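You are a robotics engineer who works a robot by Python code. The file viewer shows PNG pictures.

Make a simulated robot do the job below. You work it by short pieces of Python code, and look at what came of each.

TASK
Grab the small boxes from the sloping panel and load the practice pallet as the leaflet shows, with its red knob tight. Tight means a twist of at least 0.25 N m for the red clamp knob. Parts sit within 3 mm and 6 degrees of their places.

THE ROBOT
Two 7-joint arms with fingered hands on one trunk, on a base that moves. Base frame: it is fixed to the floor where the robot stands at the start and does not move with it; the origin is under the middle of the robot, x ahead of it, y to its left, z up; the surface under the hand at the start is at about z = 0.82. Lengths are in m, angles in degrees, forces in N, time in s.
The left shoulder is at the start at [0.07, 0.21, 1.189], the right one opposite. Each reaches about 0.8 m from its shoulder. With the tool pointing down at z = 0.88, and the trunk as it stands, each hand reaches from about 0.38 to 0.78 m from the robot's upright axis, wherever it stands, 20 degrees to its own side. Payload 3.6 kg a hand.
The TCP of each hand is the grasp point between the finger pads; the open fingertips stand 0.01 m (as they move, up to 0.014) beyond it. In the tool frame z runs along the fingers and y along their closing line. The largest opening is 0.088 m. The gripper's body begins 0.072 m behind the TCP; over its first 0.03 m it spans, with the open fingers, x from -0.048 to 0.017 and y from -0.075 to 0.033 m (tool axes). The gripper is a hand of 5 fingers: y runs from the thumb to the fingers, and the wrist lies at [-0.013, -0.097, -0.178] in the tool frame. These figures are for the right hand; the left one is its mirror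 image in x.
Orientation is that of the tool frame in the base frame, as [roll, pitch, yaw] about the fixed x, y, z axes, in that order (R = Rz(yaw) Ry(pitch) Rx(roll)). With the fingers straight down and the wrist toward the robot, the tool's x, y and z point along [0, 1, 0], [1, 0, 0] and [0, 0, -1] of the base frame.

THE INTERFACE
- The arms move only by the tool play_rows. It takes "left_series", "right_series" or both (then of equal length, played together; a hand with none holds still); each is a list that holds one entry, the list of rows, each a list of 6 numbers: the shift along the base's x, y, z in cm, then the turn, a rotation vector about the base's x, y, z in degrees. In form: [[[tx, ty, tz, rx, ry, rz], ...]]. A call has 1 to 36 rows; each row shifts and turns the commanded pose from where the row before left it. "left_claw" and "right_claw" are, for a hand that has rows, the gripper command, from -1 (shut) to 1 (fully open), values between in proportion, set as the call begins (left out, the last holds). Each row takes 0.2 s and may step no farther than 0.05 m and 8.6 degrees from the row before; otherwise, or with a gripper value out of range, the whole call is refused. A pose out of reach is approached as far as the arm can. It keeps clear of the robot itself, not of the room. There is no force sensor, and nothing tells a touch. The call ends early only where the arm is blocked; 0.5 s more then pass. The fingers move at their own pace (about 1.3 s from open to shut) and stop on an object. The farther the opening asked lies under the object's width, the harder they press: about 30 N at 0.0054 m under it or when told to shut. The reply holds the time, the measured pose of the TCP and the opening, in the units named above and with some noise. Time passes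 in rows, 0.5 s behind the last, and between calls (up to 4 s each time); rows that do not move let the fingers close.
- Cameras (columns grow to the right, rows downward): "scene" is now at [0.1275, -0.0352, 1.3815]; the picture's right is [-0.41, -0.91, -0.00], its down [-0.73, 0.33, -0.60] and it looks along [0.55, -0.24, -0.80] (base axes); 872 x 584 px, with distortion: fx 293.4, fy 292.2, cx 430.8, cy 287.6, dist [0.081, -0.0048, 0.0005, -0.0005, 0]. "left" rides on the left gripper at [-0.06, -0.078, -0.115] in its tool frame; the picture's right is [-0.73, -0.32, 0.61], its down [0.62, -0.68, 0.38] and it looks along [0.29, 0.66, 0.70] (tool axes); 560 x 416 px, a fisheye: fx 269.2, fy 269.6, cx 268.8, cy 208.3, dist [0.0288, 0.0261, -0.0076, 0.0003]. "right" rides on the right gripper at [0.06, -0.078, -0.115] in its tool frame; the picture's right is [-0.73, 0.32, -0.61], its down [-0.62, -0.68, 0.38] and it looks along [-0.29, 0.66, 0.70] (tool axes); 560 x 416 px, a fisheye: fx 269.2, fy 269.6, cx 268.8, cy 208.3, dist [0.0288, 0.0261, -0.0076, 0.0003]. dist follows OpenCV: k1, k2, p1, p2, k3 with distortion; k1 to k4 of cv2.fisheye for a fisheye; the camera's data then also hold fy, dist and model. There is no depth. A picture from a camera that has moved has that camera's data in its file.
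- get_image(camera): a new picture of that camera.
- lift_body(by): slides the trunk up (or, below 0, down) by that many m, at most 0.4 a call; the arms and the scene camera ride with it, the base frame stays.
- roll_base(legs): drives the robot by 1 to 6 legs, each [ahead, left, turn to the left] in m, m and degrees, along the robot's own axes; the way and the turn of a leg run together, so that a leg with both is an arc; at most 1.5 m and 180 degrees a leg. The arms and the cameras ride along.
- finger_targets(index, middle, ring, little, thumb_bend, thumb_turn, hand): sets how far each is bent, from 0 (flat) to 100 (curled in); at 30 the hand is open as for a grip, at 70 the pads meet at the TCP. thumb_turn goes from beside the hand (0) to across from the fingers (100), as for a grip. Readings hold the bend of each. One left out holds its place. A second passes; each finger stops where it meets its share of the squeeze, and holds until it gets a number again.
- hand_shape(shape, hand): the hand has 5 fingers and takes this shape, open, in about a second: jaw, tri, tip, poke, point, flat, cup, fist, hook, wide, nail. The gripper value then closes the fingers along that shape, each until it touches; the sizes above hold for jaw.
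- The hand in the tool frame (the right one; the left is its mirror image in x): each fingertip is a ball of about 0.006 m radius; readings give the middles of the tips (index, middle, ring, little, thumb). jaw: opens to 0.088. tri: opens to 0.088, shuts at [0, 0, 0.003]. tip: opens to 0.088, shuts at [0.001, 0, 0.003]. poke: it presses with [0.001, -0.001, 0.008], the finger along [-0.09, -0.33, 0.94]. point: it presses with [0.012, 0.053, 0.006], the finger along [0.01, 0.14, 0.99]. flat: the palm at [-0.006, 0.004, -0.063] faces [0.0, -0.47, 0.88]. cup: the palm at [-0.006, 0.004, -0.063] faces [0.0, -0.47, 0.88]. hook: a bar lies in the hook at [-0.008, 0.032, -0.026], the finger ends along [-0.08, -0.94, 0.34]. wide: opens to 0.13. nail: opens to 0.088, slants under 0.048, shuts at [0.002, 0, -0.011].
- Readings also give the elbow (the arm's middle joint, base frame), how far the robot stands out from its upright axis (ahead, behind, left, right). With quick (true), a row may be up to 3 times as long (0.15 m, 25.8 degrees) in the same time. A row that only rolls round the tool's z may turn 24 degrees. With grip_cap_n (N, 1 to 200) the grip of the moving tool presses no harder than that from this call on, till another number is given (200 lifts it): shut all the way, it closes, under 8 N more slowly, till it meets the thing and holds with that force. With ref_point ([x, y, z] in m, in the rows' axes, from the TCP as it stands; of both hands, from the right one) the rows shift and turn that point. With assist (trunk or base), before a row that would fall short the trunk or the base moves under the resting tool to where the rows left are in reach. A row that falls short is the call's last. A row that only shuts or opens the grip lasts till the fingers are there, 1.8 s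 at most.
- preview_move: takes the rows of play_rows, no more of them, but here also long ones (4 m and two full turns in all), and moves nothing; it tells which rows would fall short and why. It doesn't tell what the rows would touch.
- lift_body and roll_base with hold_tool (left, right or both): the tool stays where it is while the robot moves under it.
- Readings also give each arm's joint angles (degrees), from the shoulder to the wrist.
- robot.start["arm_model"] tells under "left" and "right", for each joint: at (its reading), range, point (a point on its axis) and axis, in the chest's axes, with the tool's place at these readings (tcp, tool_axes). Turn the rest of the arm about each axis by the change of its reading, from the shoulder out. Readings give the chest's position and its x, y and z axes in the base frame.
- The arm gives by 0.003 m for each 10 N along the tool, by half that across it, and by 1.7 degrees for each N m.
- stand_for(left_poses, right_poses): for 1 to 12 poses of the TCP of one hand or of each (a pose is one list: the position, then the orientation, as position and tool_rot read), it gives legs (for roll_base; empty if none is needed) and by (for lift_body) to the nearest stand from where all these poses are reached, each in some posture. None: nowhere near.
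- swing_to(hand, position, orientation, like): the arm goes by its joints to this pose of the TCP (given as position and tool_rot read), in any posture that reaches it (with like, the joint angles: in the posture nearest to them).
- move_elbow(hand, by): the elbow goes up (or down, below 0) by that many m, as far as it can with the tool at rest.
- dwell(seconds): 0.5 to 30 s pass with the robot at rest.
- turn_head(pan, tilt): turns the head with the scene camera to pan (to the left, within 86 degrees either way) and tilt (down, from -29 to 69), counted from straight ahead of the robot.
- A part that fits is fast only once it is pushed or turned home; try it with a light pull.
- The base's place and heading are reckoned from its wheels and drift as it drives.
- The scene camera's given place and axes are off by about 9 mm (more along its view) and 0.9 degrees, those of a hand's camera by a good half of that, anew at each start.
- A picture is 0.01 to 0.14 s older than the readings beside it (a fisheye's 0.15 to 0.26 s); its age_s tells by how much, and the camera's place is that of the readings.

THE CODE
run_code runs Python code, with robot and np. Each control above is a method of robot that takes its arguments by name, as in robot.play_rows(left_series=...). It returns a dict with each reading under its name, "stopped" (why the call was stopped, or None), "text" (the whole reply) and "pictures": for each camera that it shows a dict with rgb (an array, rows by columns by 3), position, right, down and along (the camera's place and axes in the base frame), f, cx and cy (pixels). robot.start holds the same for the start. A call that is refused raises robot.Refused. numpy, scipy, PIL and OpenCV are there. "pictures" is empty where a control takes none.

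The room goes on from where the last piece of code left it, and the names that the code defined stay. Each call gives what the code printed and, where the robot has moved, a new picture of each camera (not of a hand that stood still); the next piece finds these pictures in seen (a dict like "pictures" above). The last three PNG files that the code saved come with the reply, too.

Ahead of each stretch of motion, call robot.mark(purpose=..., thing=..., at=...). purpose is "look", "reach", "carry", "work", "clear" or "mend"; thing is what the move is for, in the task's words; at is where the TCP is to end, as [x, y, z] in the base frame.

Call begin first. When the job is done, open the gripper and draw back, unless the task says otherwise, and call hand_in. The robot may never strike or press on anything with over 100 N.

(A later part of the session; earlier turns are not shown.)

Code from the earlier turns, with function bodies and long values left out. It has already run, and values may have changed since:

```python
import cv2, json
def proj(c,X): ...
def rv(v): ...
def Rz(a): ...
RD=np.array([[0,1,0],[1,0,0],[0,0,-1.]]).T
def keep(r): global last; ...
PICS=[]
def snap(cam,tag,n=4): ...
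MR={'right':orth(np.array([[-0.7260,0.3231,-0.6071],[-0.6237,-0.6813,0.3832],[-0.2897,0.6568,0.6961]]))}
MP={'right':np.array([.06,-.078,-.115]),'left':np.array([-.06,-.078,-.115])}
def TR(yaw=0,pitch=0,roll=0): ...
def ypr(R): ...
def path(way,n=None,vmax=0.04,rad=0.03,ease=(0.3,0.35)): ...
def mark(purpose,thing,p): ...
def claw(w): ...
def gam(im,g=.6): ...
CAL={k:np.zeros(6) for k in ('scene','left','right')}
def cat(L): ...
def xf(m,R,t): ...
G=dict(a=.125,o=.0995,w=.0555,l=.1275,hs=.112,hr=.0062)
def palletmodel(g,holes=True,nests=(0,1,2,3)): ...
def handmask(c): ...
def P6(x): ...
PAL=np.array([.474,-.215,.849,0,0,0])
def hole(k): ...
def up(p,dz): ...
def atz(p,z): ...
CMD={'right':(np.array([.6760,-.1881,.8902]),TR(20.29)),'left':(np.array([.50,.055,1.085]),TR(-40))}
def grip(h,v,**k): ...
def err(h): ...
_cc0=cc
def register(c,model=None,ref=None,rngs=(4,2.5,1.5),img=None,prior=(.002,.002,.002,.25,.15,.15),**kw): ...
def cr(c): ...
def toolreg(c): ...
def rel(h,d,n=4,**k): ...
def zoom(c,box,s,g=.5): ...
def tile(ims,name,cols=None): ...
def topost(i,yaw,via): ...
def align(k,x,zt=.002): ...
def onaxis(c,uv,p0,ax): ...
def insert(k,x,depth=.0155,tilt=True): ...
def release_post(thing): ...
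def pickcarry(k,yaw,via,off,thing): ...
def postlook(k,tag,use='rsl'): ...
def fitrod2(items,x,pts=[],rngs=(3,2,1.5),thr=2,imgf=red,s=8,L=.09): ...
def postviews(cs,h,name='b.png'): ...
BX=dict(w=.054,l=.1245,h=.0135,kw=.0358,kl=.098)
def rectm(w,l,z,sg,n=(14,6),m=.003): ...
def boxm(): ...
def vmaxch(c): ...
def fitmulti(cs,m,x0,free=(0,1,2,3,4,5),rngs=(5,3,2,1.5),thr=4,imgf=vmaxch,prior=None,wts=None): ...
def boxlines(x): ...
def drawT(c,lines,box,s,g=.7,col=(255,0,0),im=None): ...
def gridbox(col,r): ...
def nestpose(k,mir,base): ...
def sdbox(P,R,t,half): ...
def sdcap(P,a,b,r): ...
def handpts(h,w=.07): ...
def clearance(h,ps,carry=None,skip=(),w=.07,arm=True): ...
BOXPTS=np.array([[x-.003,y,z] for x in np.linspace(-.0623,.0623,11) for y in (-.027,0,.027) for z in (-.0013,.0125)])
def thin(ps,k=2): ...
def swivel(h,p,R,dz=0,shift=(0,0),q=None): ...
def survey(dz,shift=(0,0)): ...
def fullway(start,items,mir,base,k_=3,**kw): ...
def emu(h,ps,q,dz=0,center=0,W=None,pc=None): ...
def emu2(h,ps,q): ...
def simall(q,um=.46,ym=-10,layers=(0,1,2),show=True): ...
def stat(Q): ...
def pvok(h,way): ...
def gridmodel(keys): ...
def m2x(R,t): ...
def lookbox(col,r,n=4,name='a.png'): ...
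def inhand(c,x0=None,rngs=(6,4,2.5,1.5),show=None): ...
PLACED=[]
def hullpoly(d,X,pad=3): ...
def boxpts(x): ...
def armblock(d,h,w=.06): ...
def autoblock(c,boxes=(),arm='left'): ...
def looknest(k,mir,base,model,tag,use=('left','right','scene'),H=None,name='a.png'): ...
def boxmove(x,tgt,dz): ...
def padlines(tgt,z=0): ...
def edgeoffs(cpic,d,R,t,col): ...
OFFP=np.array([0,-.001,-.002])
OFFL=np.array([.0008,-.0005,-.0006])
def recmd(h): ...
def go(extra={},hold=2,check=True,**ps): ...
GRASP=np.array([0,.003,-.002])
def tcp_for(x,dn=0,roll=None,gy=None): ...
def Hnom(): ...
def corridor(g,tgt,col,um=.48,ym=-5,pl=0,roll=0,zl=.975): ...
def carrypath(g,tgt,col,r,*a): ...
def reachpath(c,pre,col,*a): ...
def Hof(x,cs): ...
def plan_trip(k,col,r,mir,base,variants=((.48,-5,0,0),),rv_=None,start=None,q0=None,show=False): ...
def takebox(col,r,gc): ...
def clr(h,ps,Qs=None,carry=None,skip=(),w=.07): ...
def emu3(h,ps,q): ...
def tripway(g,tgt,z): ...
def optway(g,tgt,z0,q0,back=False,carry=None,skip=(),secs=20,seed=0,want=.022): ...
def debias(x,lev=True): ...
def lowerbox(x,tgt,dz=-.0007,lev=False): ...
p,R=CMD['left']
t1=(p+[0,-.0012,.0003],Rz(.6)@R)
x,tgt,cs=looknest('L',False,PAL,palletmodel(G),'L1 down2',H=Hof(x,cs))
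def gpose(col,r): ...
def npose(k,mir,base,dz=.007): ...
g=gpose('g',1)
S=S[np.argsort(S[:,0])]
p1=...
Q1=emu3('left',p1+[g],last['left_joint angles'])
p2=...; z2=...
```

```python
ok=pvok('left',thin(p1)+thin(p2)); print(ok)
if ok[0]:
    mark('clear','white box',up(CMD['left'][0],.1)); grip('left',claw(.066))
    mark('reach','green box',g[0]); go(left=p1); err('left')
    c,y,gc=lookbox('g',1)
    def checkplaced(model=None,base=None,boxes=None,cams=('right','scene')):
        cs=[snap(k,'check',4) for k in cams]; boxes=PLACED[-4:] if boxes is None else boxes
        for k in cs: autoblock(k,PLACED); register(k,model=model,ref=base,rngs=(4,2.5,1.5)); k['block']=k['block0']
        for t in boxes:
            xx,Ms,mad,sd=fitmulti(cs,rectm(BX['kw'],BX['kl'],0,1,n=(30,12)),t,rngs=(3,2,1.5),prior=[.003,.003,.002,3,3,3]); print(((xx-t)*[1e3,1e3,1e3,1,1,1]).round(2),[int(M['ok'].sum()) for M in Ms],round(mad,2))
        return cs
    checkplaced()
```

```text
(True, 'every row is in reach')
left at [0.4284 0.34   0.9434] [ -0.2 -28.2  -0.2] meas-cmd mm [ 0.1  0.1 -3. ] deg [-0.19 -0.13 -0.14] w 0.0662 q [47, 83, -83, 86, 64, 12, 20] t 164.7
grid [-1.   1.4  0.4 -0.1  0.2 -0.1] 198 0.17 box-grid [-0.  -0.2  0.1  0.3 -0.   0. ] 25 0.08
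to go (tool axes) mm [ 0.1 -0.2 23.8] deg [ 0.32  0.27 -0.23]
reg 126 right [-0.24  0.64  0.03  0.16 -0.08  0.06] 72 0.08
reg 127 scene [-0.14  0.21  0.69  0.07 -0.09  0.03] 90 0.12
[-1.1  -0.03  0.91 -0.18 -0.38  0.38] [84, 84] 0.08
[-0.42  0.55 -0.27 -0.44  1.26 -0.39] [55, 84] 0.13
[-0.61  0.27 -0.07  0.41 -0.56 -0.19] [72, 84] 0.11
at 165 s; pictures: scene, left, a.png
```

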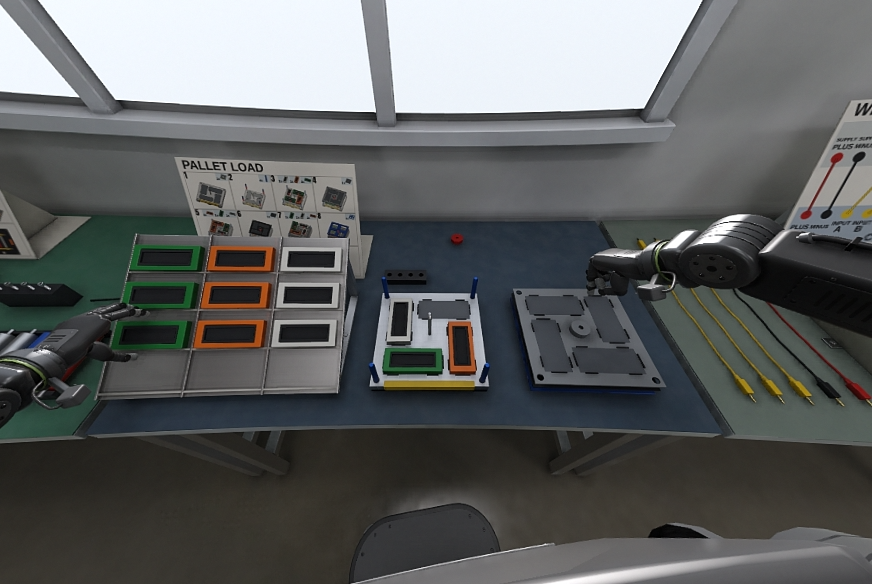

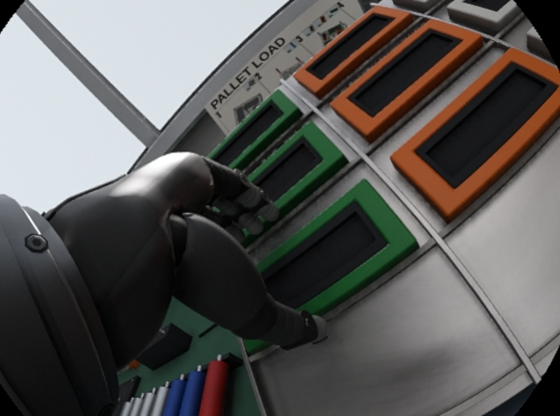

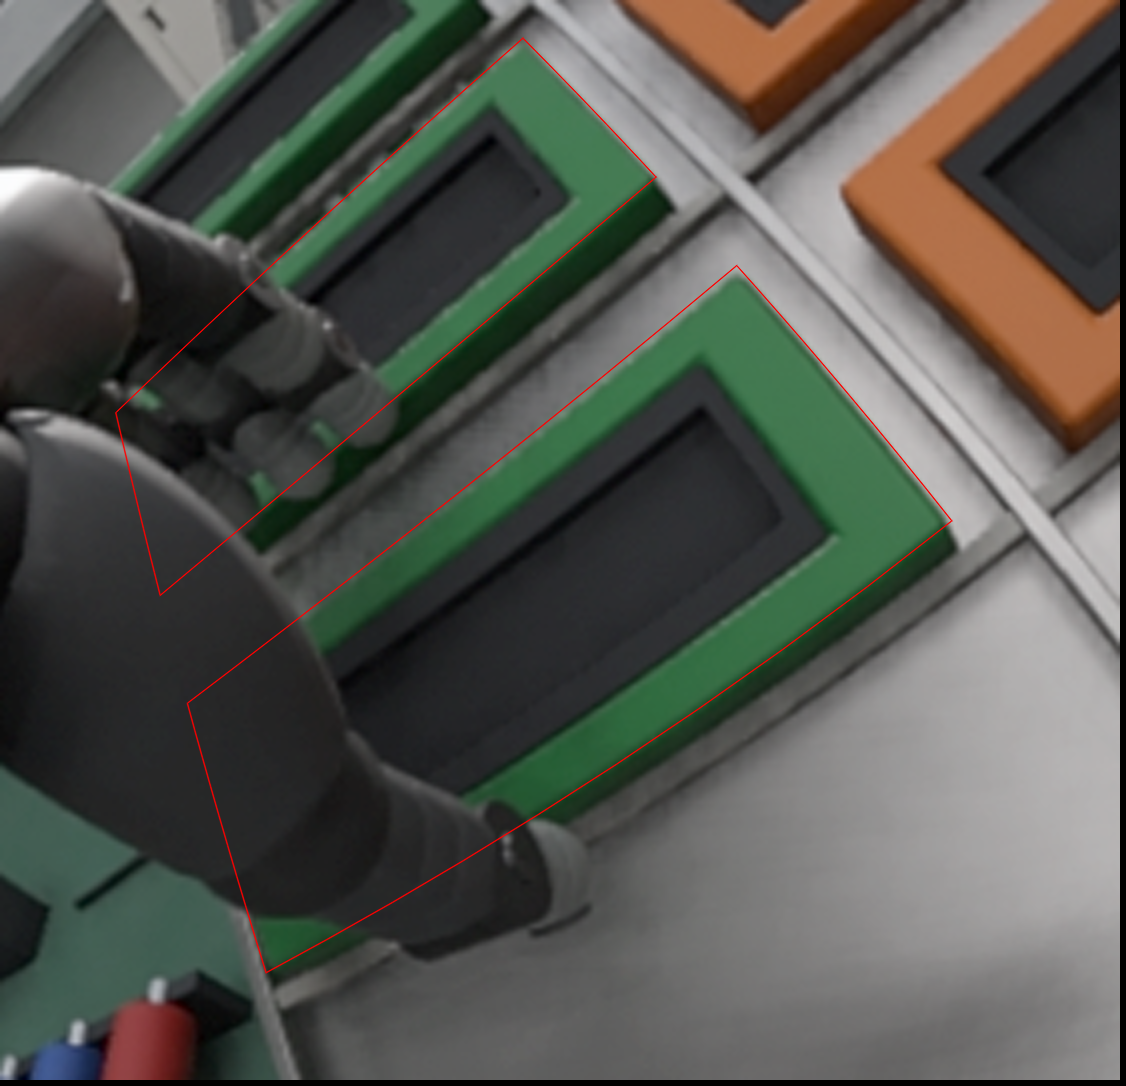

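```python
Hh=takebox('g',1,gc)
tg=npose('B',False,PAL)
p2,z2=optway(CMD['left'],tg,z2,last['left_joint angles'],carry=BOXPTS,secs=12); clearance('left',p2[3:],BOXPTS)
if pvok('left',p2)[0] and .048<last['left_width']<.054:
    mark('carry','green box',tg[0]); go(left=p2); err('left')
    x,tgt,cs=looknest('B',False,PAL,palletmodel(G),'B1 above',H=Hnom())
```

```text
left at [0.4394 0.3398 0.9226] [ -0.1 -28.1   0.3] meas-cmd mm [-0.1 -0.  -2.8] deg [ 0.11 -0.32 -0.11] w 0.0513 q [51, 79, -89, 82, 69, 13, 16] t 167.6
in hand (box axes) mm/deg [-0.82  1.39 -0.11  0.51 -1.25 -0.11] sd [0.45 0.05 0.75 0.12 0.63 0.22] 47 0.13
  rows 23 len 0.725 clear mm [-3, 3, 16, 23, 32, 41, 50, 55, 55, 49, 42, 35, 30, 22, 22, 43, 45, 33, 28, 15, 15, 15, 15, 15] 
  q6max 13 q2max 87 margin 8(j6) travel 454 max step 9.0 [ 60.  -2. -88.  63.  27. -63.  70.] J 11.82
  z [0.418, 0.168, 1.006, -26.996, -17.116, 8.332, 0.516, -0.091, 1.018, -9.296, -1.481, -3.784, 0.957, -0.118] 111 (True, 'every row is in reach')
  clear mm: load-postBR 15@17, hand-stud 21@19, load-boxes 22@10, load-panel 22@11, hand-boxes 28@0 n 20
left at [ 0.5493 -0.2456  0.8677] [-0.3 -0.1 -0.2] meas-cmd mm [ 0.9 -1.  -3.1] deg [-0.19 -0.09 -0.1 ] w 0.05 q [62, -1, -92, 64, 29, -62, 74] t 174.5
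reg 129 left [ 0.87 -2.62 -1.49  0.11 -0.38  0.67] 48 0.14
reg 130 right [-0.19  0.19  1.18  0.01 -0.07  0.05] 41 0.08
reg 131 scene [-0.38  0.08  0.35 -0.02  0.01  0.02] 21 0.08
tool reg-cmd [ 0.1  1.7 -1.7] in hand [-0.3  1.3 -2.4  2.  -1.   1. ]
box-nest left only [-2.4  3.4  5.7  1.6  0.9 -0.7] all [-1.    3.46  3.56  1.81 -0.66  0.13] sd [0.12 0.04 0.2  0.11 0.27 0.19] [48, 62, 0] 0.12
at 174 s; pictures: scene, left, a.png
```

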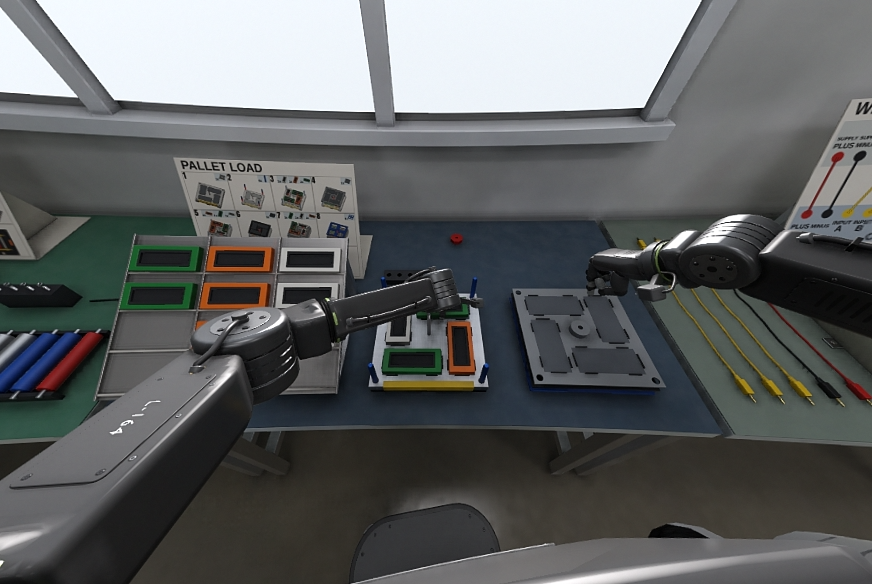

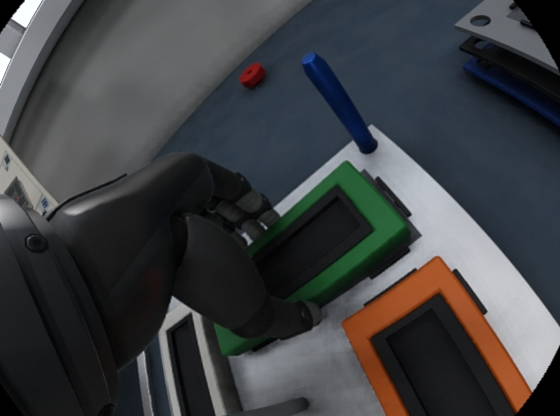

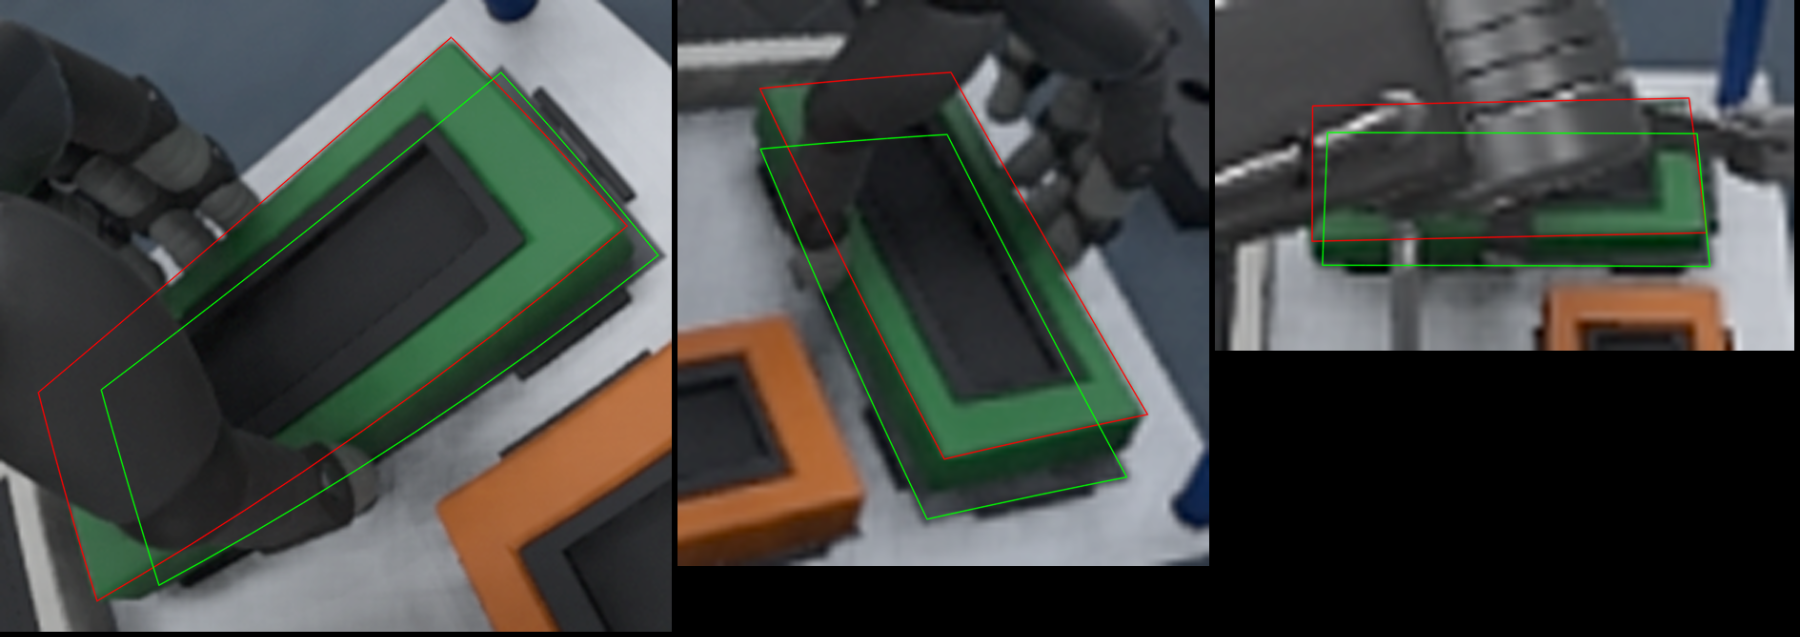

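```python
# refine poses of seated boxes (x,y,yaw) from all registered pictures that show them unobstructed
def seat(t,ids,free=(0,1,3)):
    cs=[PICS[i] for i in ids]; xx,Ms,mad,sd=fitmulti(cs,rectm(BX['kw'],BX['kl'],0,1,n=(30,12)),t,free=free,rngs=(3,2,1.5))
    print(((xx-t)*[1e3,1e3,1e3,1,1,1]).round(2),[int(M['ok'].sum()) for M in Ms],round(mad,2)); return xx
for ids in ([126,127],[126],[127],[110,111],[113],[116],[122],[129],[130]):
    print(ids); 
    for t in PLACED[:3]:
        try: seat(t,ids)
        except Exception as e: print('  -')
```

```text
[126, 127]
[-0.81  0.48  0.    0.14  0.    0.  ] [84, 84] 0.25
[-0.45  0.33  0.   -0.38  0.    0.  ] [55, 84] 0.18
[-0.67  0.22  0.    0.31  0.    0.  ] [72, 84] 0.12
[126]
[-0.85  0.69  0.    0.12  0.    0.  ] [84] 0.17
[-0.22  0.2   0.   -0.48  0.    0.  ] [55] 0.08
[-0.67  0.17  0.    0.31  0.    0.  ] [72] 0.07
[127]
[-0.72 -0.16  0.   -0.21  0.    0.  ] [84] 0.06
[-0.57  0.49  0.   -0.23  0.    0.  ] [84] 0.16
[-0.63  0.26  0.    0.3   0.    0.  ] [84] 0.16
[110, 111]
[-0.59  0.4   0.    0.1   0.    0.  ] [84, 84] 0.23
[-0.47  0.31  0.   -0.36  0.    0.  ] [54, 84] 0.13
[ 0.92 -2.14  0.    0.26  0.    0.  ] [17, 1] 0.03
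[113]
[-1.12 -0.81  0.   -0.06  0.    0.  ] [65] 0.08
[-0.28  1.29  0.   -0.37  0.    0.  ] [84] 0.13
[1.38 0.16 0.   0.33 0.   0.  ] [27] 0.06
[116]
[-1.23 -0.92  0.   -0.08  0.    0.  ] [63] 0.1
[-0.39  1.17  0.   -0.37  0.    0.  ] [84] 0.15
[ 0.71 -2.48  0.   -0.7   0.    0.  ] [50] 0.11
[122]
[-1.   -0.98  0.   -0.02  0.    0.  ] [65] 0.1
[-0.25  1.3   0.   -0.39  0.    0.  ] [84] 0.14
[-0.83  0.24  0.    0.8   0.    0.  ] [49] 0.11
[129]
[-0.72  0.76  0.   -0.08  0.    0.  ] [40] 0.15
[0. 0. 0. 0. 0. 0.] [0] 9
[-0.84 -0.67  0.   -0.22  0.    0.  ] [54] 0.11
[130]
[-0.69  0.59  0.   -0.07  0.    0.  ] [84] 0.12
[-0.06  0.3   0.   -0.49  0.    0.  ] [54] 0.07
[-0.56  0.26  0.    0.36  0.    0.  ] [27] 0.05
at 174 s; pictures: none, as the robot has not moved
```

```python
SEAT=[PLACED[0]+[-.00075,.00025,0,0,0,0],PLACED[1]+[-.00042,.00035,0,-.37,0,0],PLACED[2]+[-.00065,.00022,0,.31,0,0]]
def vis(c,m,x):
    d=_cc0(c); R,t=P6(x); uv=proj(d,m[0]@R.T+t); mk=handmask(c); ui=np.clip(np.round(uv).astype(int),0,[mk.shape[1]-1,mk.shape[0]-1]); k=mk[ui[:,1],ui[:,0]]>0
    return tuple(a[k] for a in m)
def reg2(c,model,base,seated,held=None,arm='left',others=(),rngs=(6,4,2.5,1.5)):
    hb=[] if held is None else [held]
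    autoblock(c,list(seated)+hb+list(others),arm); L=[vis(c,model,base)]; Rb,tb=P6(base)
    for i,s in enumerate(seated):
        autoblock(c,hb,arm); R,t=P6(s); L.append(vis(c,xf(rectm(BX['kw'],BX['kl'],0,1,n=(12,5)),Rb.T@R,Rb.T@(t-tb)),base))
    autoblock(c,hb,arm); register(c,model=cat(L),ref=base,rngs=rngs,img=vmaxch(c)); c['block']=c['block0']
def looknest(k,mir,base,model,tag,use=('left','right','scene'),H=None,name='a.png',cs=None):
    tgt=nestpose(k,mir,base); p,R=CMD['left']; p=p+OFFL; Rb,tb=Hnom() if H is None else H; x0=m2x(R@Rb,p+R@tb)
    cs=[snap(cam,tag,4) for cam in use] if cs is None else cs
    for c in cs: c['cmd']=CMD['left']; reg2(c,model,base,SEAT,x0)
    pt,Rt=toolreg(cs[0]); x0=m2x(Rt@Rb,pt+Rt@tb); m=rectm(BX['kw'],BX['kl'],0,1,n=(30,12))
    xl,Ms,mad,sd=fitmulti(cs[:1],m,x0,rngs=(6,4,2.5,1.5),prior=[.002,.002,.001,2,2,2])
    x,Ms,mad,sd=fitmulti(cs,m,xl,rngs=(2.5,1.5),prior=[.003,.003,.002,3,3,3])
    f=np.array([1e3,1e3,1e3,1,1,1]); print('tool reg-cmd',((pt-CMD['left'][0])*1e3).round(1),'in hand',(m2x(RD@Rt.T@P6(x)[0],RD@Rt.T@(x[:3]-pt)+GRASP)*f).round(1))
    print('box-nest left only',((xl-tgt)*f).round(1),'all',((x-tgt)*f).round(2),'sd',(sd*f).round(2),[int(M['ok'].sum()) for M in Ms],round(mad,2))
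    Rn,tn=P6(tgt); Rx_,tx=P6(x); E=(np.array([[0,s*.055,-BX['h']] for s in (1,-1)])@Rx_.T+tx-tn)@Rn-np.array([[0,s*.055,-BX['h']] for s in (1,-1)])
    print('ends (nest axes; +y end, -y end) mm',(E*1e3).round(1).tolist())
    ims=[]
    for c in cs:
        uv=proj(cr(c),boxpts(x)); Hh,W=c['rgb'].shape[:2]; box=(int(max(0,uv[:,0].min()-12)),int(max(0,uv[:,1].min()-12)),int(min(W,uv[:,0].max()+12)),int(min(Hh,uv[:,1].max()+12)))
        if box[2]-box[0]<10 or box[3]-box[1]<10: continue
        s=max(2,int(560/max(box[2]-box[0],box[3]-box[1])+.5)); im=drawT(c,boxlines(x)[:1],box,s); ims.append(drawT(c,boxlines(tgt)[1:],box,s,col=(0,255,0),im=im))
    tile(ims,name); return x,tgt,cs
x,tgt,cs=looknest('B',False,PAL,palletmodel(G),'B1 above',H=Hnom(),cs=cs)
```

```text
reg 129 left [ 1.03 -2.2  -1.54 -0.01  0.02  0.01] 65 0.18
reg 130 right [0.1  0.12 1.34 0.02 0.04 0.  ] 104 0.22
reg 131 scene [-1.61  0.29  3.51  0.11 -0.08  0.06] 88 0.18
tool reg-cmd [-0.1  1.2 -1.5] in hand [-0.5  1.3 -2.2  1.7 -0.7  0.3]
box-nest left only [-2.6  2.9  5.8  1.7  0.4 -0.1] all [-1.43  2.95  3.92  1.65 -0.85  0.05] sd [0.13 0.04 0.21 0.12 0.23 0.2 ] [47, 62, 0] 0.11
ends (nest axes; +y end, -y end) mm [[-2.8, 2.9, 4.0], [0.4, 3.0, 3.9]]
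at 174 s; pictures: a.png
```

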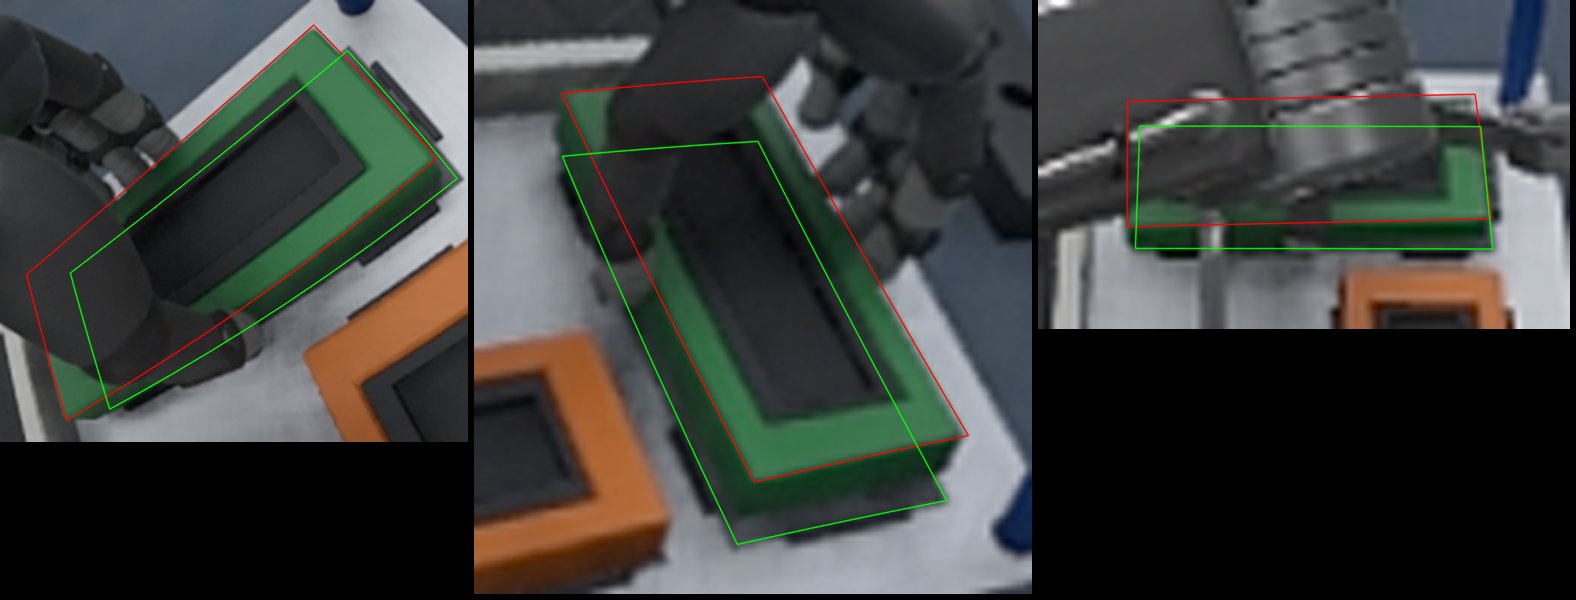

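```python
_reg2=reg2
def reg2(c,model,base,seated,held=None,arm='left',others=(),rngs=(6,4,2.5,1.5)):
    if c['cam']=='scene':
        autoblock(c,list(seated)+([] if held is None else [held])+list(others),arm); register(c,model=model,ref=base,rngs=(4,2.5,1.5)); c['block']=c['block0']
    else: _reg2(c,model,base,seated,held,arm,others,rngs)
t1=boxmove(debias(x),tgt,.0048); print(t1[0]-CMD['left'][0],ypr(t1[1]))
go(left=path([CMD['left'],t1],n=3)); err('left')
x,tgt,cs=looknest('B',False,PAL,palletmodel(G),'B1 above2',H=Hof(x,cs))
```

```text
[ 0.0014 -0.0032  0.0009] [-1.8414  0.1483 -0.0549]
left at [ 0.5495 -0.2478  0.8705] [-1.7  0.2  0.2] meas-cmd mm [-0.3 -0.  -1.1] deg [0.3  0.   0.18] w 0.0508 q [62, -1, -92, 64, 29, -61, 72] t 176.1
reg 132 left [-0.3  -1.34 -0.67  0.12  0.04  0.03] 64 0.14
reg 133 right [ 0.01 -0.03  1.44  0.02  0.07  0.  ] 102 0.19
reg 134 scene [-0.4   0.1   0.3  -0.02  0.01  0.01] 21 0.07
tool reg-cmd [-0.   1.2 -0.4] in hand [-0.6  1.5 -3.4  1.1 -1.4  0.1]
box-nest left only [-0.7 -0.   5.8 -0.3 -0.7  0.5] all [-0.06  0.01  4.73 -0.5  -1.31  0.32] sd [0.13 0.04 0.21 0.12 0.25 0.19] [48, 63, 1] 0.12
ends (nest axes; +y end, -y end) mm [[0.7, 0.1, 5.0], [-0.2, 0.1, 4.4]]
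at 176 s; pictures: scene, left, a.png
```

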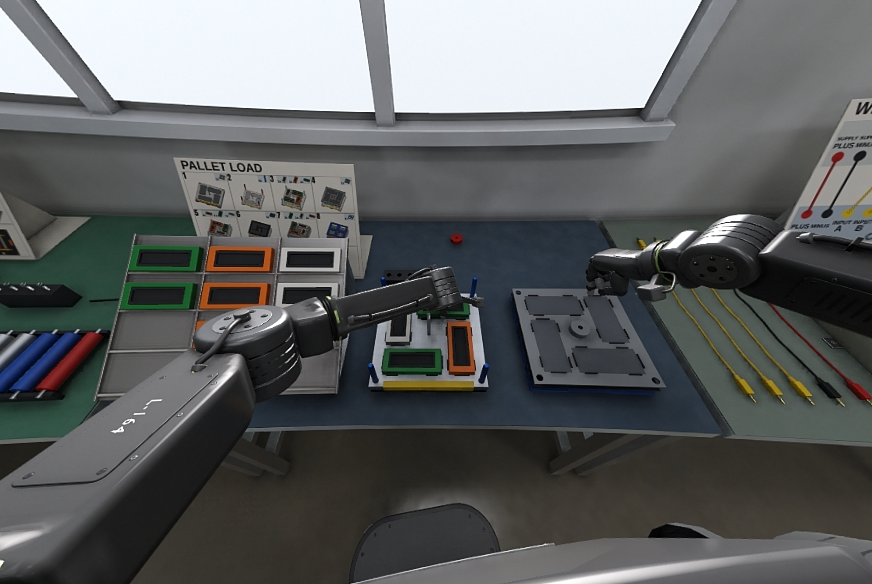

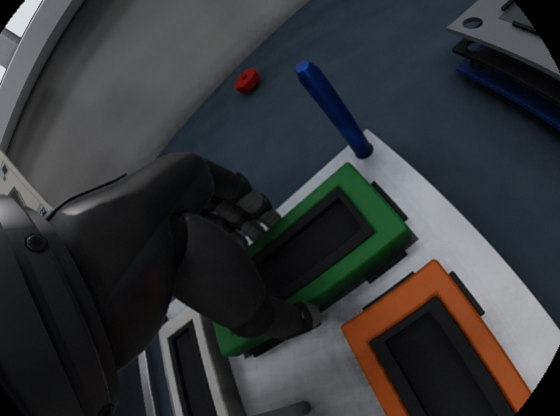

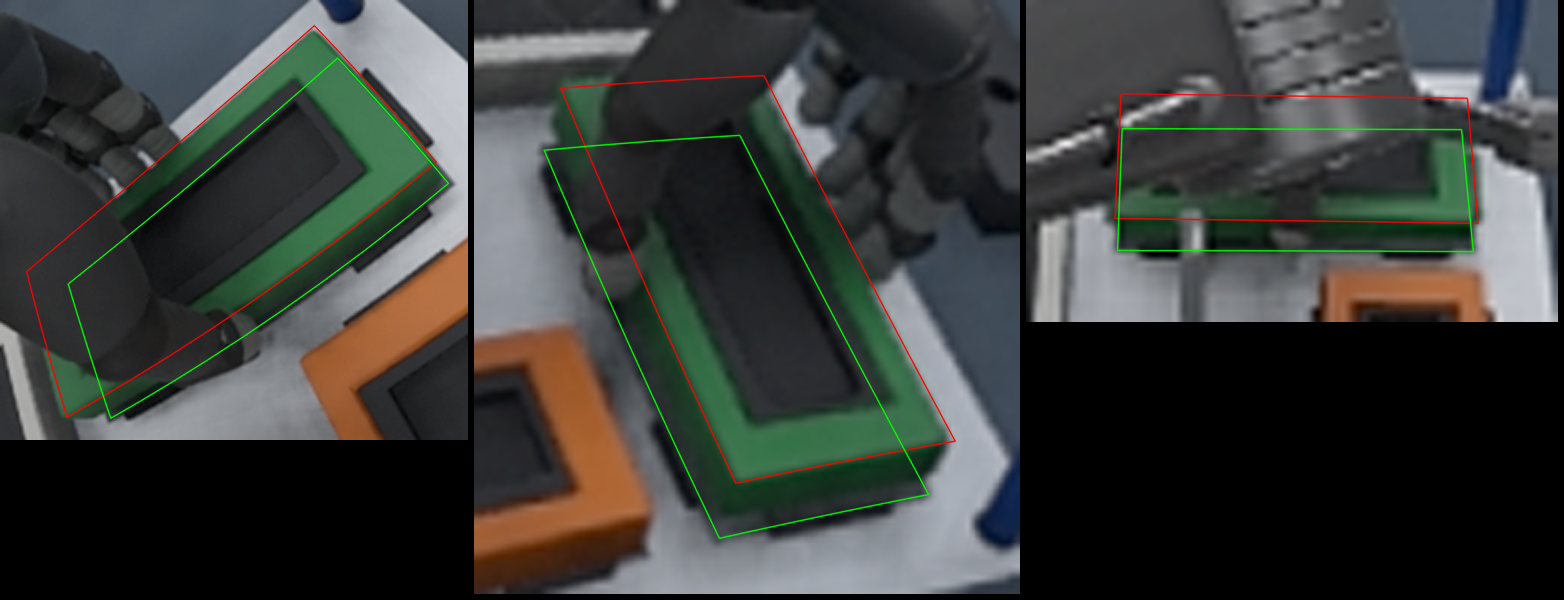

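```python
xx=x.copy(); xx[2]+=.0005; xx[3]+=.2; xx[1]-=.0002
lowerbox(xx,tgt)
x,tgt,cs=looknest('B',False,PAL,palletmodel(G),'B1 down',H=Hof(x,cs))
```

```text
move [ 0.1 -0.  -5.9] [-1.5  0.1 -0.1]
left at [ 0.5491 -0.2485  0.8653] [-1.2  0.2  0.3] meas-cmd mm [-0.7 -0.7 -0.4] deg [0.35 0.04 0.33] w 0.0509 q [62, -2, -92, 62, 29, -61, 72] t 177.7
reg 135 left [-0.27 -1.49  0.15  0.1   0.05  0.07] 61 0.15
reg 136 right [-0.05 -0.16  1.57  0.02  0.04 -0.02] 99 0.2
reg 137 scene [-0.31  0.15  0.35 -0.01  0.01  0.01] 20 0.08
tool reg-cmd [-0.5  0.7 -0.4] in hand [-0.5  1.3 -2.4  1.7 -1.7 -0.5]
box-nest left only [ 0.1 -0.7 -1.1  0.7 -2.3 -0.1] all [-0.4  -0.7  -0.27  0.55 -1.6  -0.31] sd [0.17 0.05 0.27 0.15 0.29 0.26] [47, 62, 0] 0.14
ends (nest axes; +y end, -y end) mm [[-0.5, -0.8, -0.6], [0.5, -0.8, 0.0]]
at 178 s; pictures: scene, left, a.png
```

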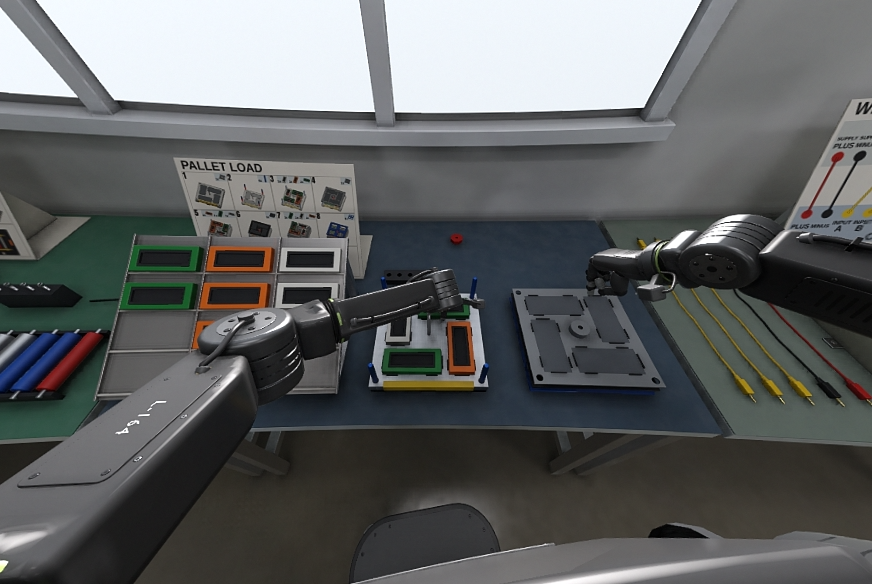

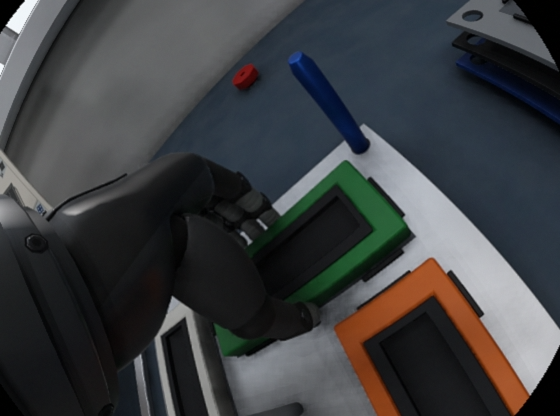

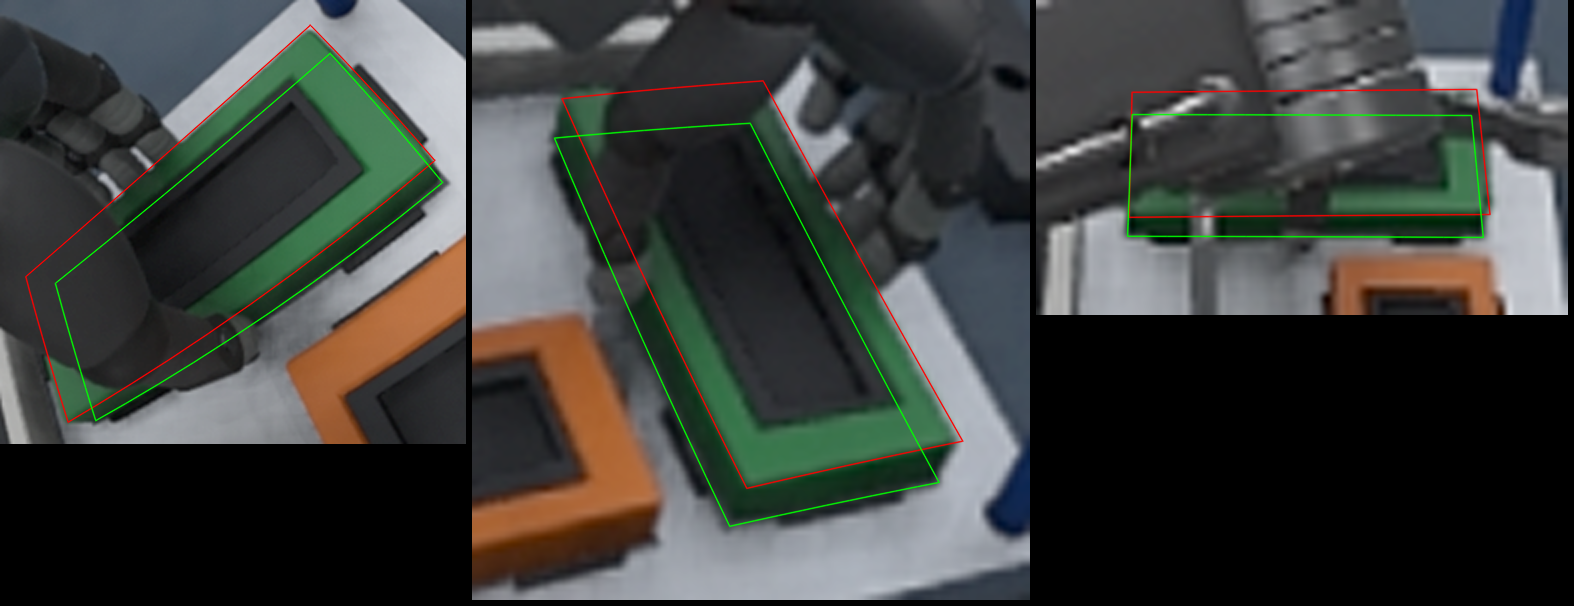

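```python
PLACED.append(nestpose('B',False,PAL))
def camat(h,p,R):
    c=[k for k in PICS if k['cam']==h][-1]; d=dict(_cc0(c)); k=CAL[h]; Rr=MR[h]@R.T; pos=p+R@MP[h]+Rr.T@k[3:]; Rr=rv(k[:3])@Rr
    d.update(position=pos,right=Rr[0],down=Rr[1],along=Rr[2]); return d
H4=np.array([up(hole(k),.075) for k in ('FL','FR','BL','BR')])
for p,R in (((.45,.07,1.02),TR(-30,-10)),((.43,.07,1.02),TR(-35,-15)),((.42,.08,1.01),TR(-40,-20)),((.42,.08,1.01),TR(-20,-20)),((.42,.1,1.02),TR(-45,-15))):
    print(p,ypr(R).round(),proj(camat('left',np.array(p),R),H4).round().tolist())
cS=snap('scene','stack',8); cR=snap('right','stack',8)
tile([zoom(cS,(495,270,685,410),6,.8),cv2.resize(gam(cR['rgb'],.7),None,fx=1.5,fy=1.5,interpolation=cv2.INTER_CUBIC)],'a.png')
tile([zoom(PICS[113],(140,0,340,160),5,.7),zoom(PICS[135],(420,0,560,160),5,.6)],'b.png')
```

```text
(0.45, 0.07, 1.02) [-30. -10.  -0.] [[523.0, 149.0], [531.0, 16.0], [332.0, 135.0], [389.0, 38.0]]
(0.43, 0.07, 1.02) [-35. -15.   0.] [[492.0, 147.0], [499.0, 29.0], [320.0, 155.0], [372.0, 63.0]]
(0.42, 0.08, 1.01) [-40. -20.   0.] [[471.0, 137.0], [476.0, 37.0], [312.0, 166.0], [361.0, 81.0]]
(0.42, 0.08, 1.01) [-20. -20.   0.] [[537.0, 152.0], [574.0, 21.0], [362.0, 133.0], [434.0, 44.0]]
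(0.42, 0.1, 1.02) [-45. -15.   0.] [[451.0, 122.0], [447.0, 32.0], [300.0, 158.0], [338.0, 76.0]]
at 178 s; pictures: a.png, b.png
```

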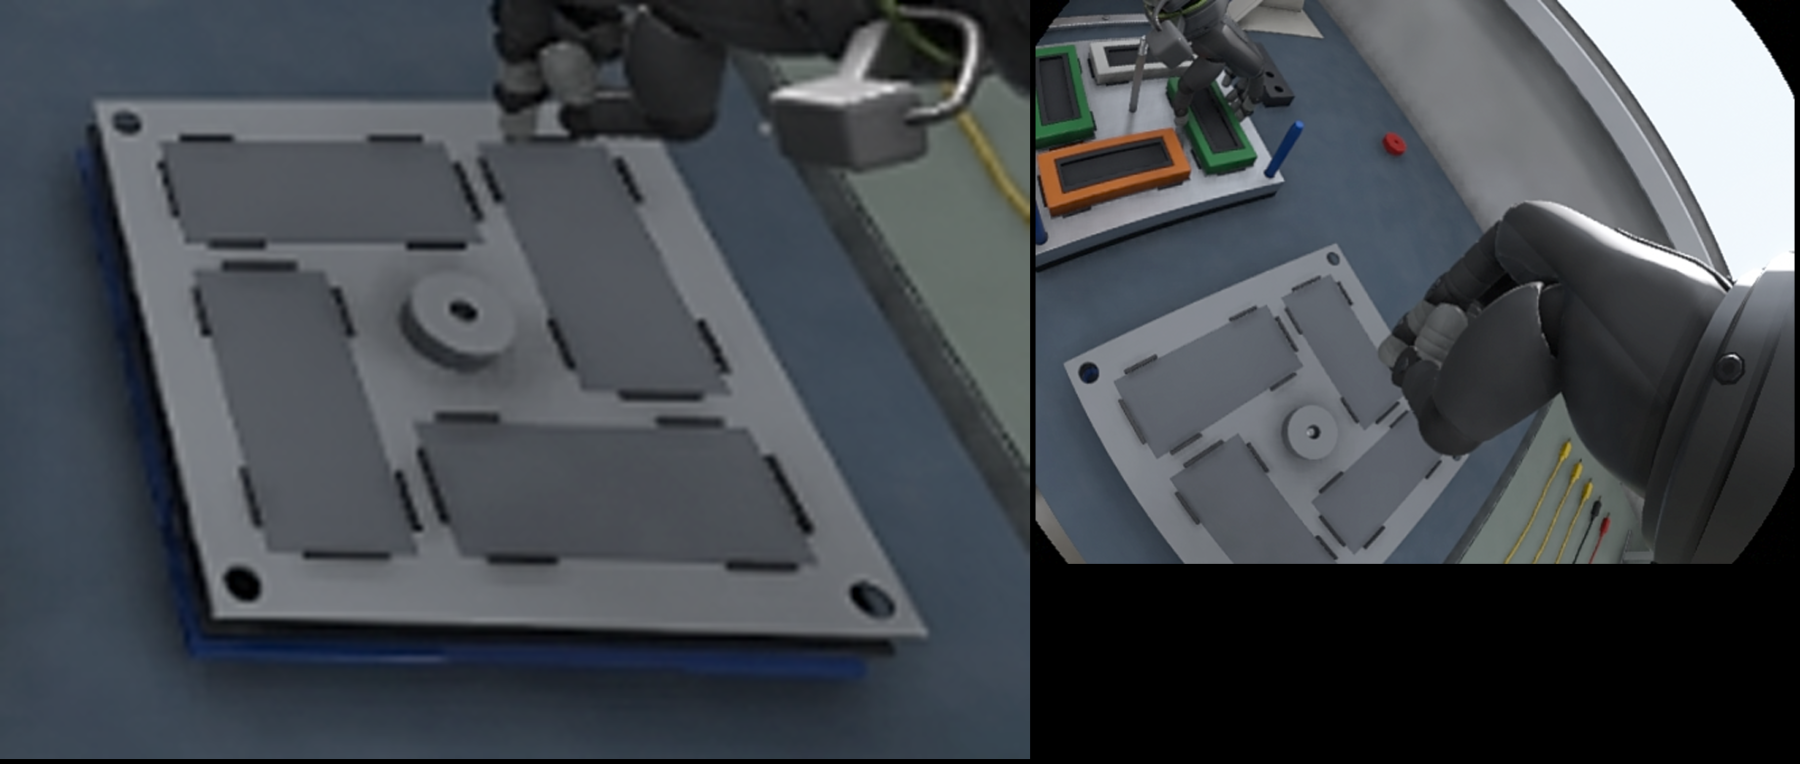

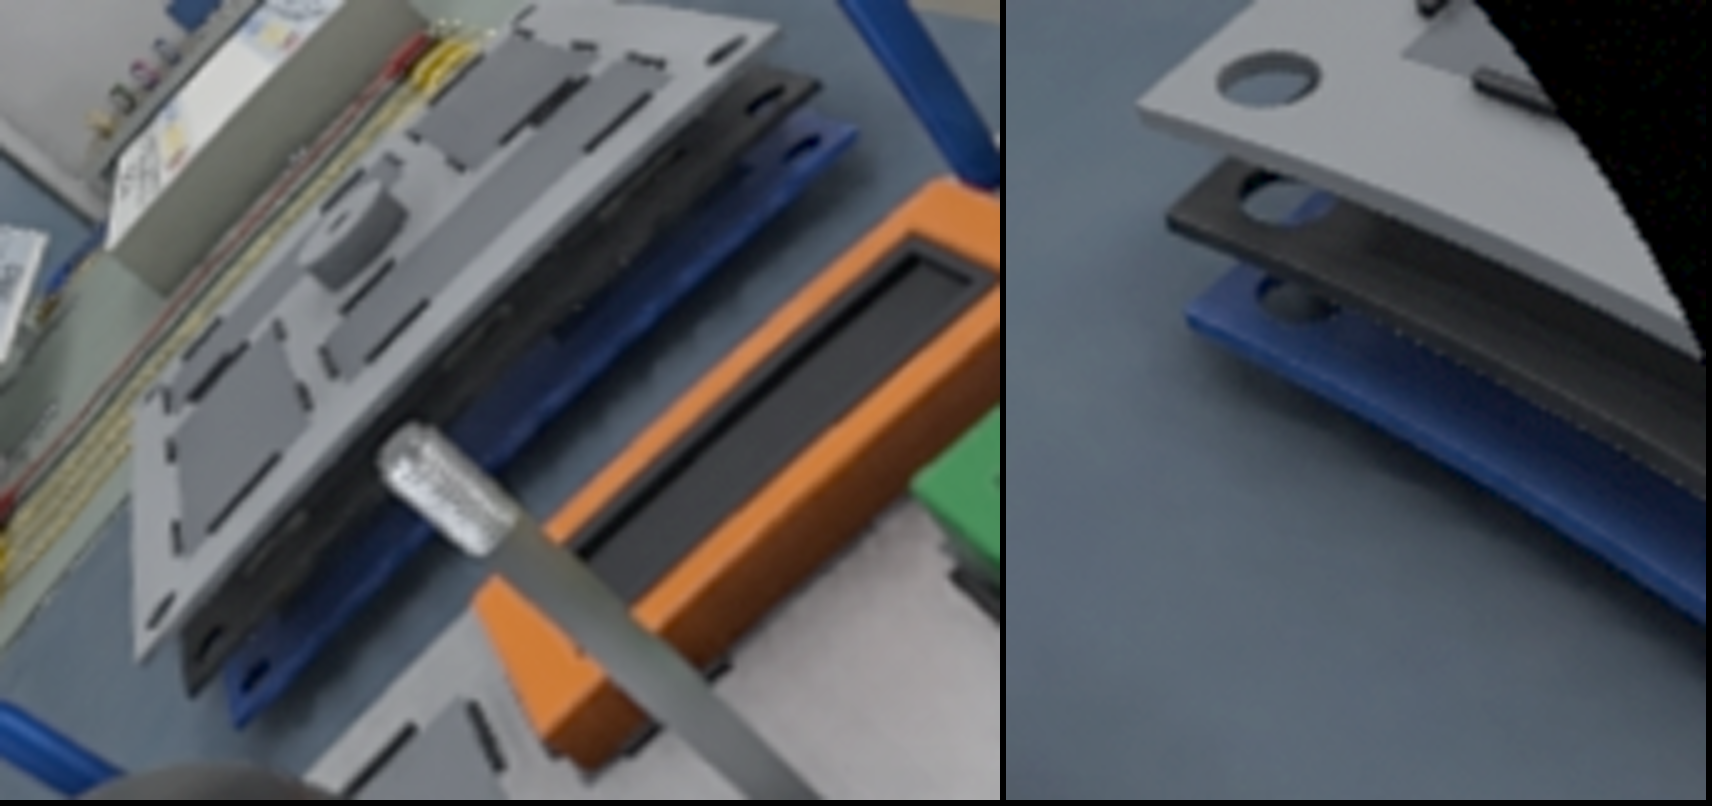

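```python
WAITL=(np.array([.42,.08,1.015]),TR(-38,-20))
c0=CMD['left']
pl=path([c0,(atz(c0[0],.965),c0[1],.03),(np.array([.49,-.07,1.015]),TR(-20,-8),.06),WAITL],vmax=.042)
Q=emu3('left',pl,last['left_joint angles']); print(stat(Q),Q[-1].round(),(clr('left',pl,Q)*1e3).round())
g=gpose('o',1); pre=(g[0]-g[1][:,2]*.025,g[1]); pn=path([WAITL,(g[0]-g[1][:,2]*.055,TR(-8,-27),.03),pre]); Q2=emu3('left',pn+[g],Q[-1]); print(stat(Q2),Q2[-1].round(),(clr('left',pn,Q2)*1e3).round())
print(pvok('left',pl+pn))
```

```text
q6max -16 q2max 79 margin 10(j6) travel 406 [ 77.  79. -98. 116.  98. -16. -23.] [24. 24. 26. 31. 33. 31. 51. 74. 62. 47. 43. 50. 59. 66. 70. 72.]
q6max -7 q2max 85 margin 28(j4) travel 398 [ 23.  75. -57. 106. -24. -23.  99.] [72. 69. 64. 57. 51. 41. 26. 19.]
(True, 'every row is in reach')
at 178 s; pictures: scene
```

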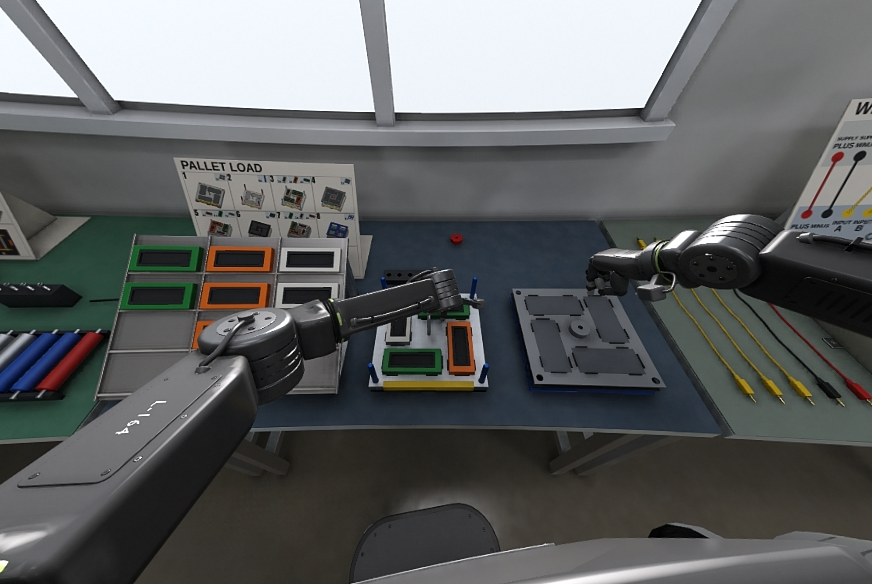

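```python
for W in ((np.array([.43,.05,1.02]),TR(-30,-18)),(np.array([.42,.04,1.02]),TR(-28,-22)),(np.array([.41,.04,1.02]),TR(-30,-28)),(np.array([.42,.03,1.02]),TR(-25,-25)),(np.array([.42,.04,1.02]),TR(-25,-25,-8))):
    pl=path([c0,(atz(c0[0],.965),c0[1],.03),(np.array([.49,-.08,1.015]),TR(-14,-10),.06),W],vmax=.042)
    Q=emu3('left',pl,last['left_joint angles']); pn=path([W,(g[0]-g[1][:,2]*.055,TR(-4,-27),.03),pre]); Q2=emu3('left',pn+[g],Q[-1])
    print(W[0],ypr(W[1]).round(),proj(camat('left',*W),H4).round().tolist()); print('  ',stat(Q),Q[-1].round(),clr('left',pl,Q)[5:].min().round(3),stat(Q2),Q2[-1].round(),(clr('left',pn,Q2)*1e3).round())
```

```text
[0.43 0.05 1.02] [-30. -18.   0.] [[507.0, 175.0], [528.0, 39.0], [330.0, 165.0], [393.0, 69.0]]
   q6max -23 q2max 74 margin 9(j6) travel 296 [ 74.  74. -94. 122.  53. -23.  28.] 0.031 q6max -18 q2max 85 margin 22(j4) travel 267 [ 38.  76. -75. 106. -30. -25. 109.] [70. 67. 61. 54. 47. 30. 19.]
[0.42 0.04 1.02] [-28. -22.  -0.] [[504.0, 191.0], [536.0, 50.0], [334.0, 176.0], [402.0, 80.0]]
   q6max -22 q2max 76 margin 9(j6) travel 268 [ 68.  76. -90. 126.  34. -22.  45.] 0.031 q6max -19 q2max 85 margin 18(j4) travel 220 [ 38.  76. -76. 106. -30. -25. 109.] [78. 75. 68. 61. 54. 45. 28. 19.]
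[0.41 0.04 1.02] [-30. -28.  -0.] [[497.0, 196.0], [529.0, 63.0], [337.0, 193.0], [404.0, 101.0]]
   q6max -14 q2max 79 margin 9(j6) travel 286 [ 60.  79. -86. 127.  17. -14.  57.] 0.031 q6max -14 q2max 85 margin 17(j4) travel 182 [ 34.  76. -71. 106. -29. -24. 107.] [86. 83. 75. 65. 56. 45. 28. 19.]
[0.42 0.03 1.02] [-25. -25.   0.] [[513.0, 209.0], [555.0, 57.0], [343.0, 184.0], [416.0, 86.0]]
   q6max -25 q2max 75 margin 10(j6) travel 265 [ 62.  75. -86. 128.  18. -25.  60.] 0.034 q6max -20 q2max 85 margin 16(j4) travel 181 [ 39.  76. -76. 106. -30. -25. 110.] [80. 77. 70. 62. 55. 46. 28. 19.]
[0.42 0.04 1.02] [-25. -25.  -8.] [[501.0, 220.0], [543.0, 91.0], [335.0, 192.0], [410.0, 108.0]]
   q6max -13 q2max 77 margin 9(j6) travel 284 [ 67.  77. -91. 123.  38. -13.  45.] 0.031 q6max -13 q2max 85 margin 21(j4) travel 230 [ 32.  76. -68. 106. -28. -24. 106.] [77. 74. 67. 60. 53. 45. 28. 19.]
at 178 s; pictures: none, as the robot has not moved
```

```python
WAITL=(np.array([.42,.04,1.02]),TR(-28,-22))
pl=path([c0,(atz(c0[0],.965),c0[1],.03),(np.array([.49,-.08,1.015]),TR(-14,-10),.06),WAITL],vmax=.042)
mark('clear','green box',WAITL[0]); grip('left',claw(.065)); go(left=pl); err('left')
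cs3=checkplaced(cams=('right','scene','left'))
tile([cv2.resize(gam(cs3[2]['rgb'],.7),None,fx=2,fy=2,interpolation=cv2.INTER_CUBIC),zoom(cs3[1],(360,270,500,400),5,.8)],'a.png')
```

```text
left at [0.4187 0.0384 1.0181] [-27.6 -21.9  -0.1] meas-cmd mm [-1.3 -1.6 -1.9] deg [-0.06  0.14  0.32] w 0.0645 q [64, 76, -87, 127, 31, -23, 46] t 182.8
reg 140 right [ 0.22  0.45  0.79  0.12 -0.08  0.1 ] 47 0.08
reg 141 scene [-0.48  0.15  0.56  0.06  0.06 -0.  ] 63 0.07
reg 142 left [-0.47 -0.98 -0.16  0.    0.01 -0.02] 43 0.05
[-1.09  0.12  0.8   0.07  0.04  0.06] [84, 84, 84] 0.12
[-0.29  0.65 -0.34 -0.37  0.82  0.14] [56, 84, 74] 0.11
[-0.92  0.45  0.08  0.48 -0.51 -0.08] [72, 84, 84] 0.14
[-0.28  0.31 -0.45  0.66 -0.25  0.08] [84, 79, 64] 0.13
at 183 s; pictures: scene, left, a.png
```

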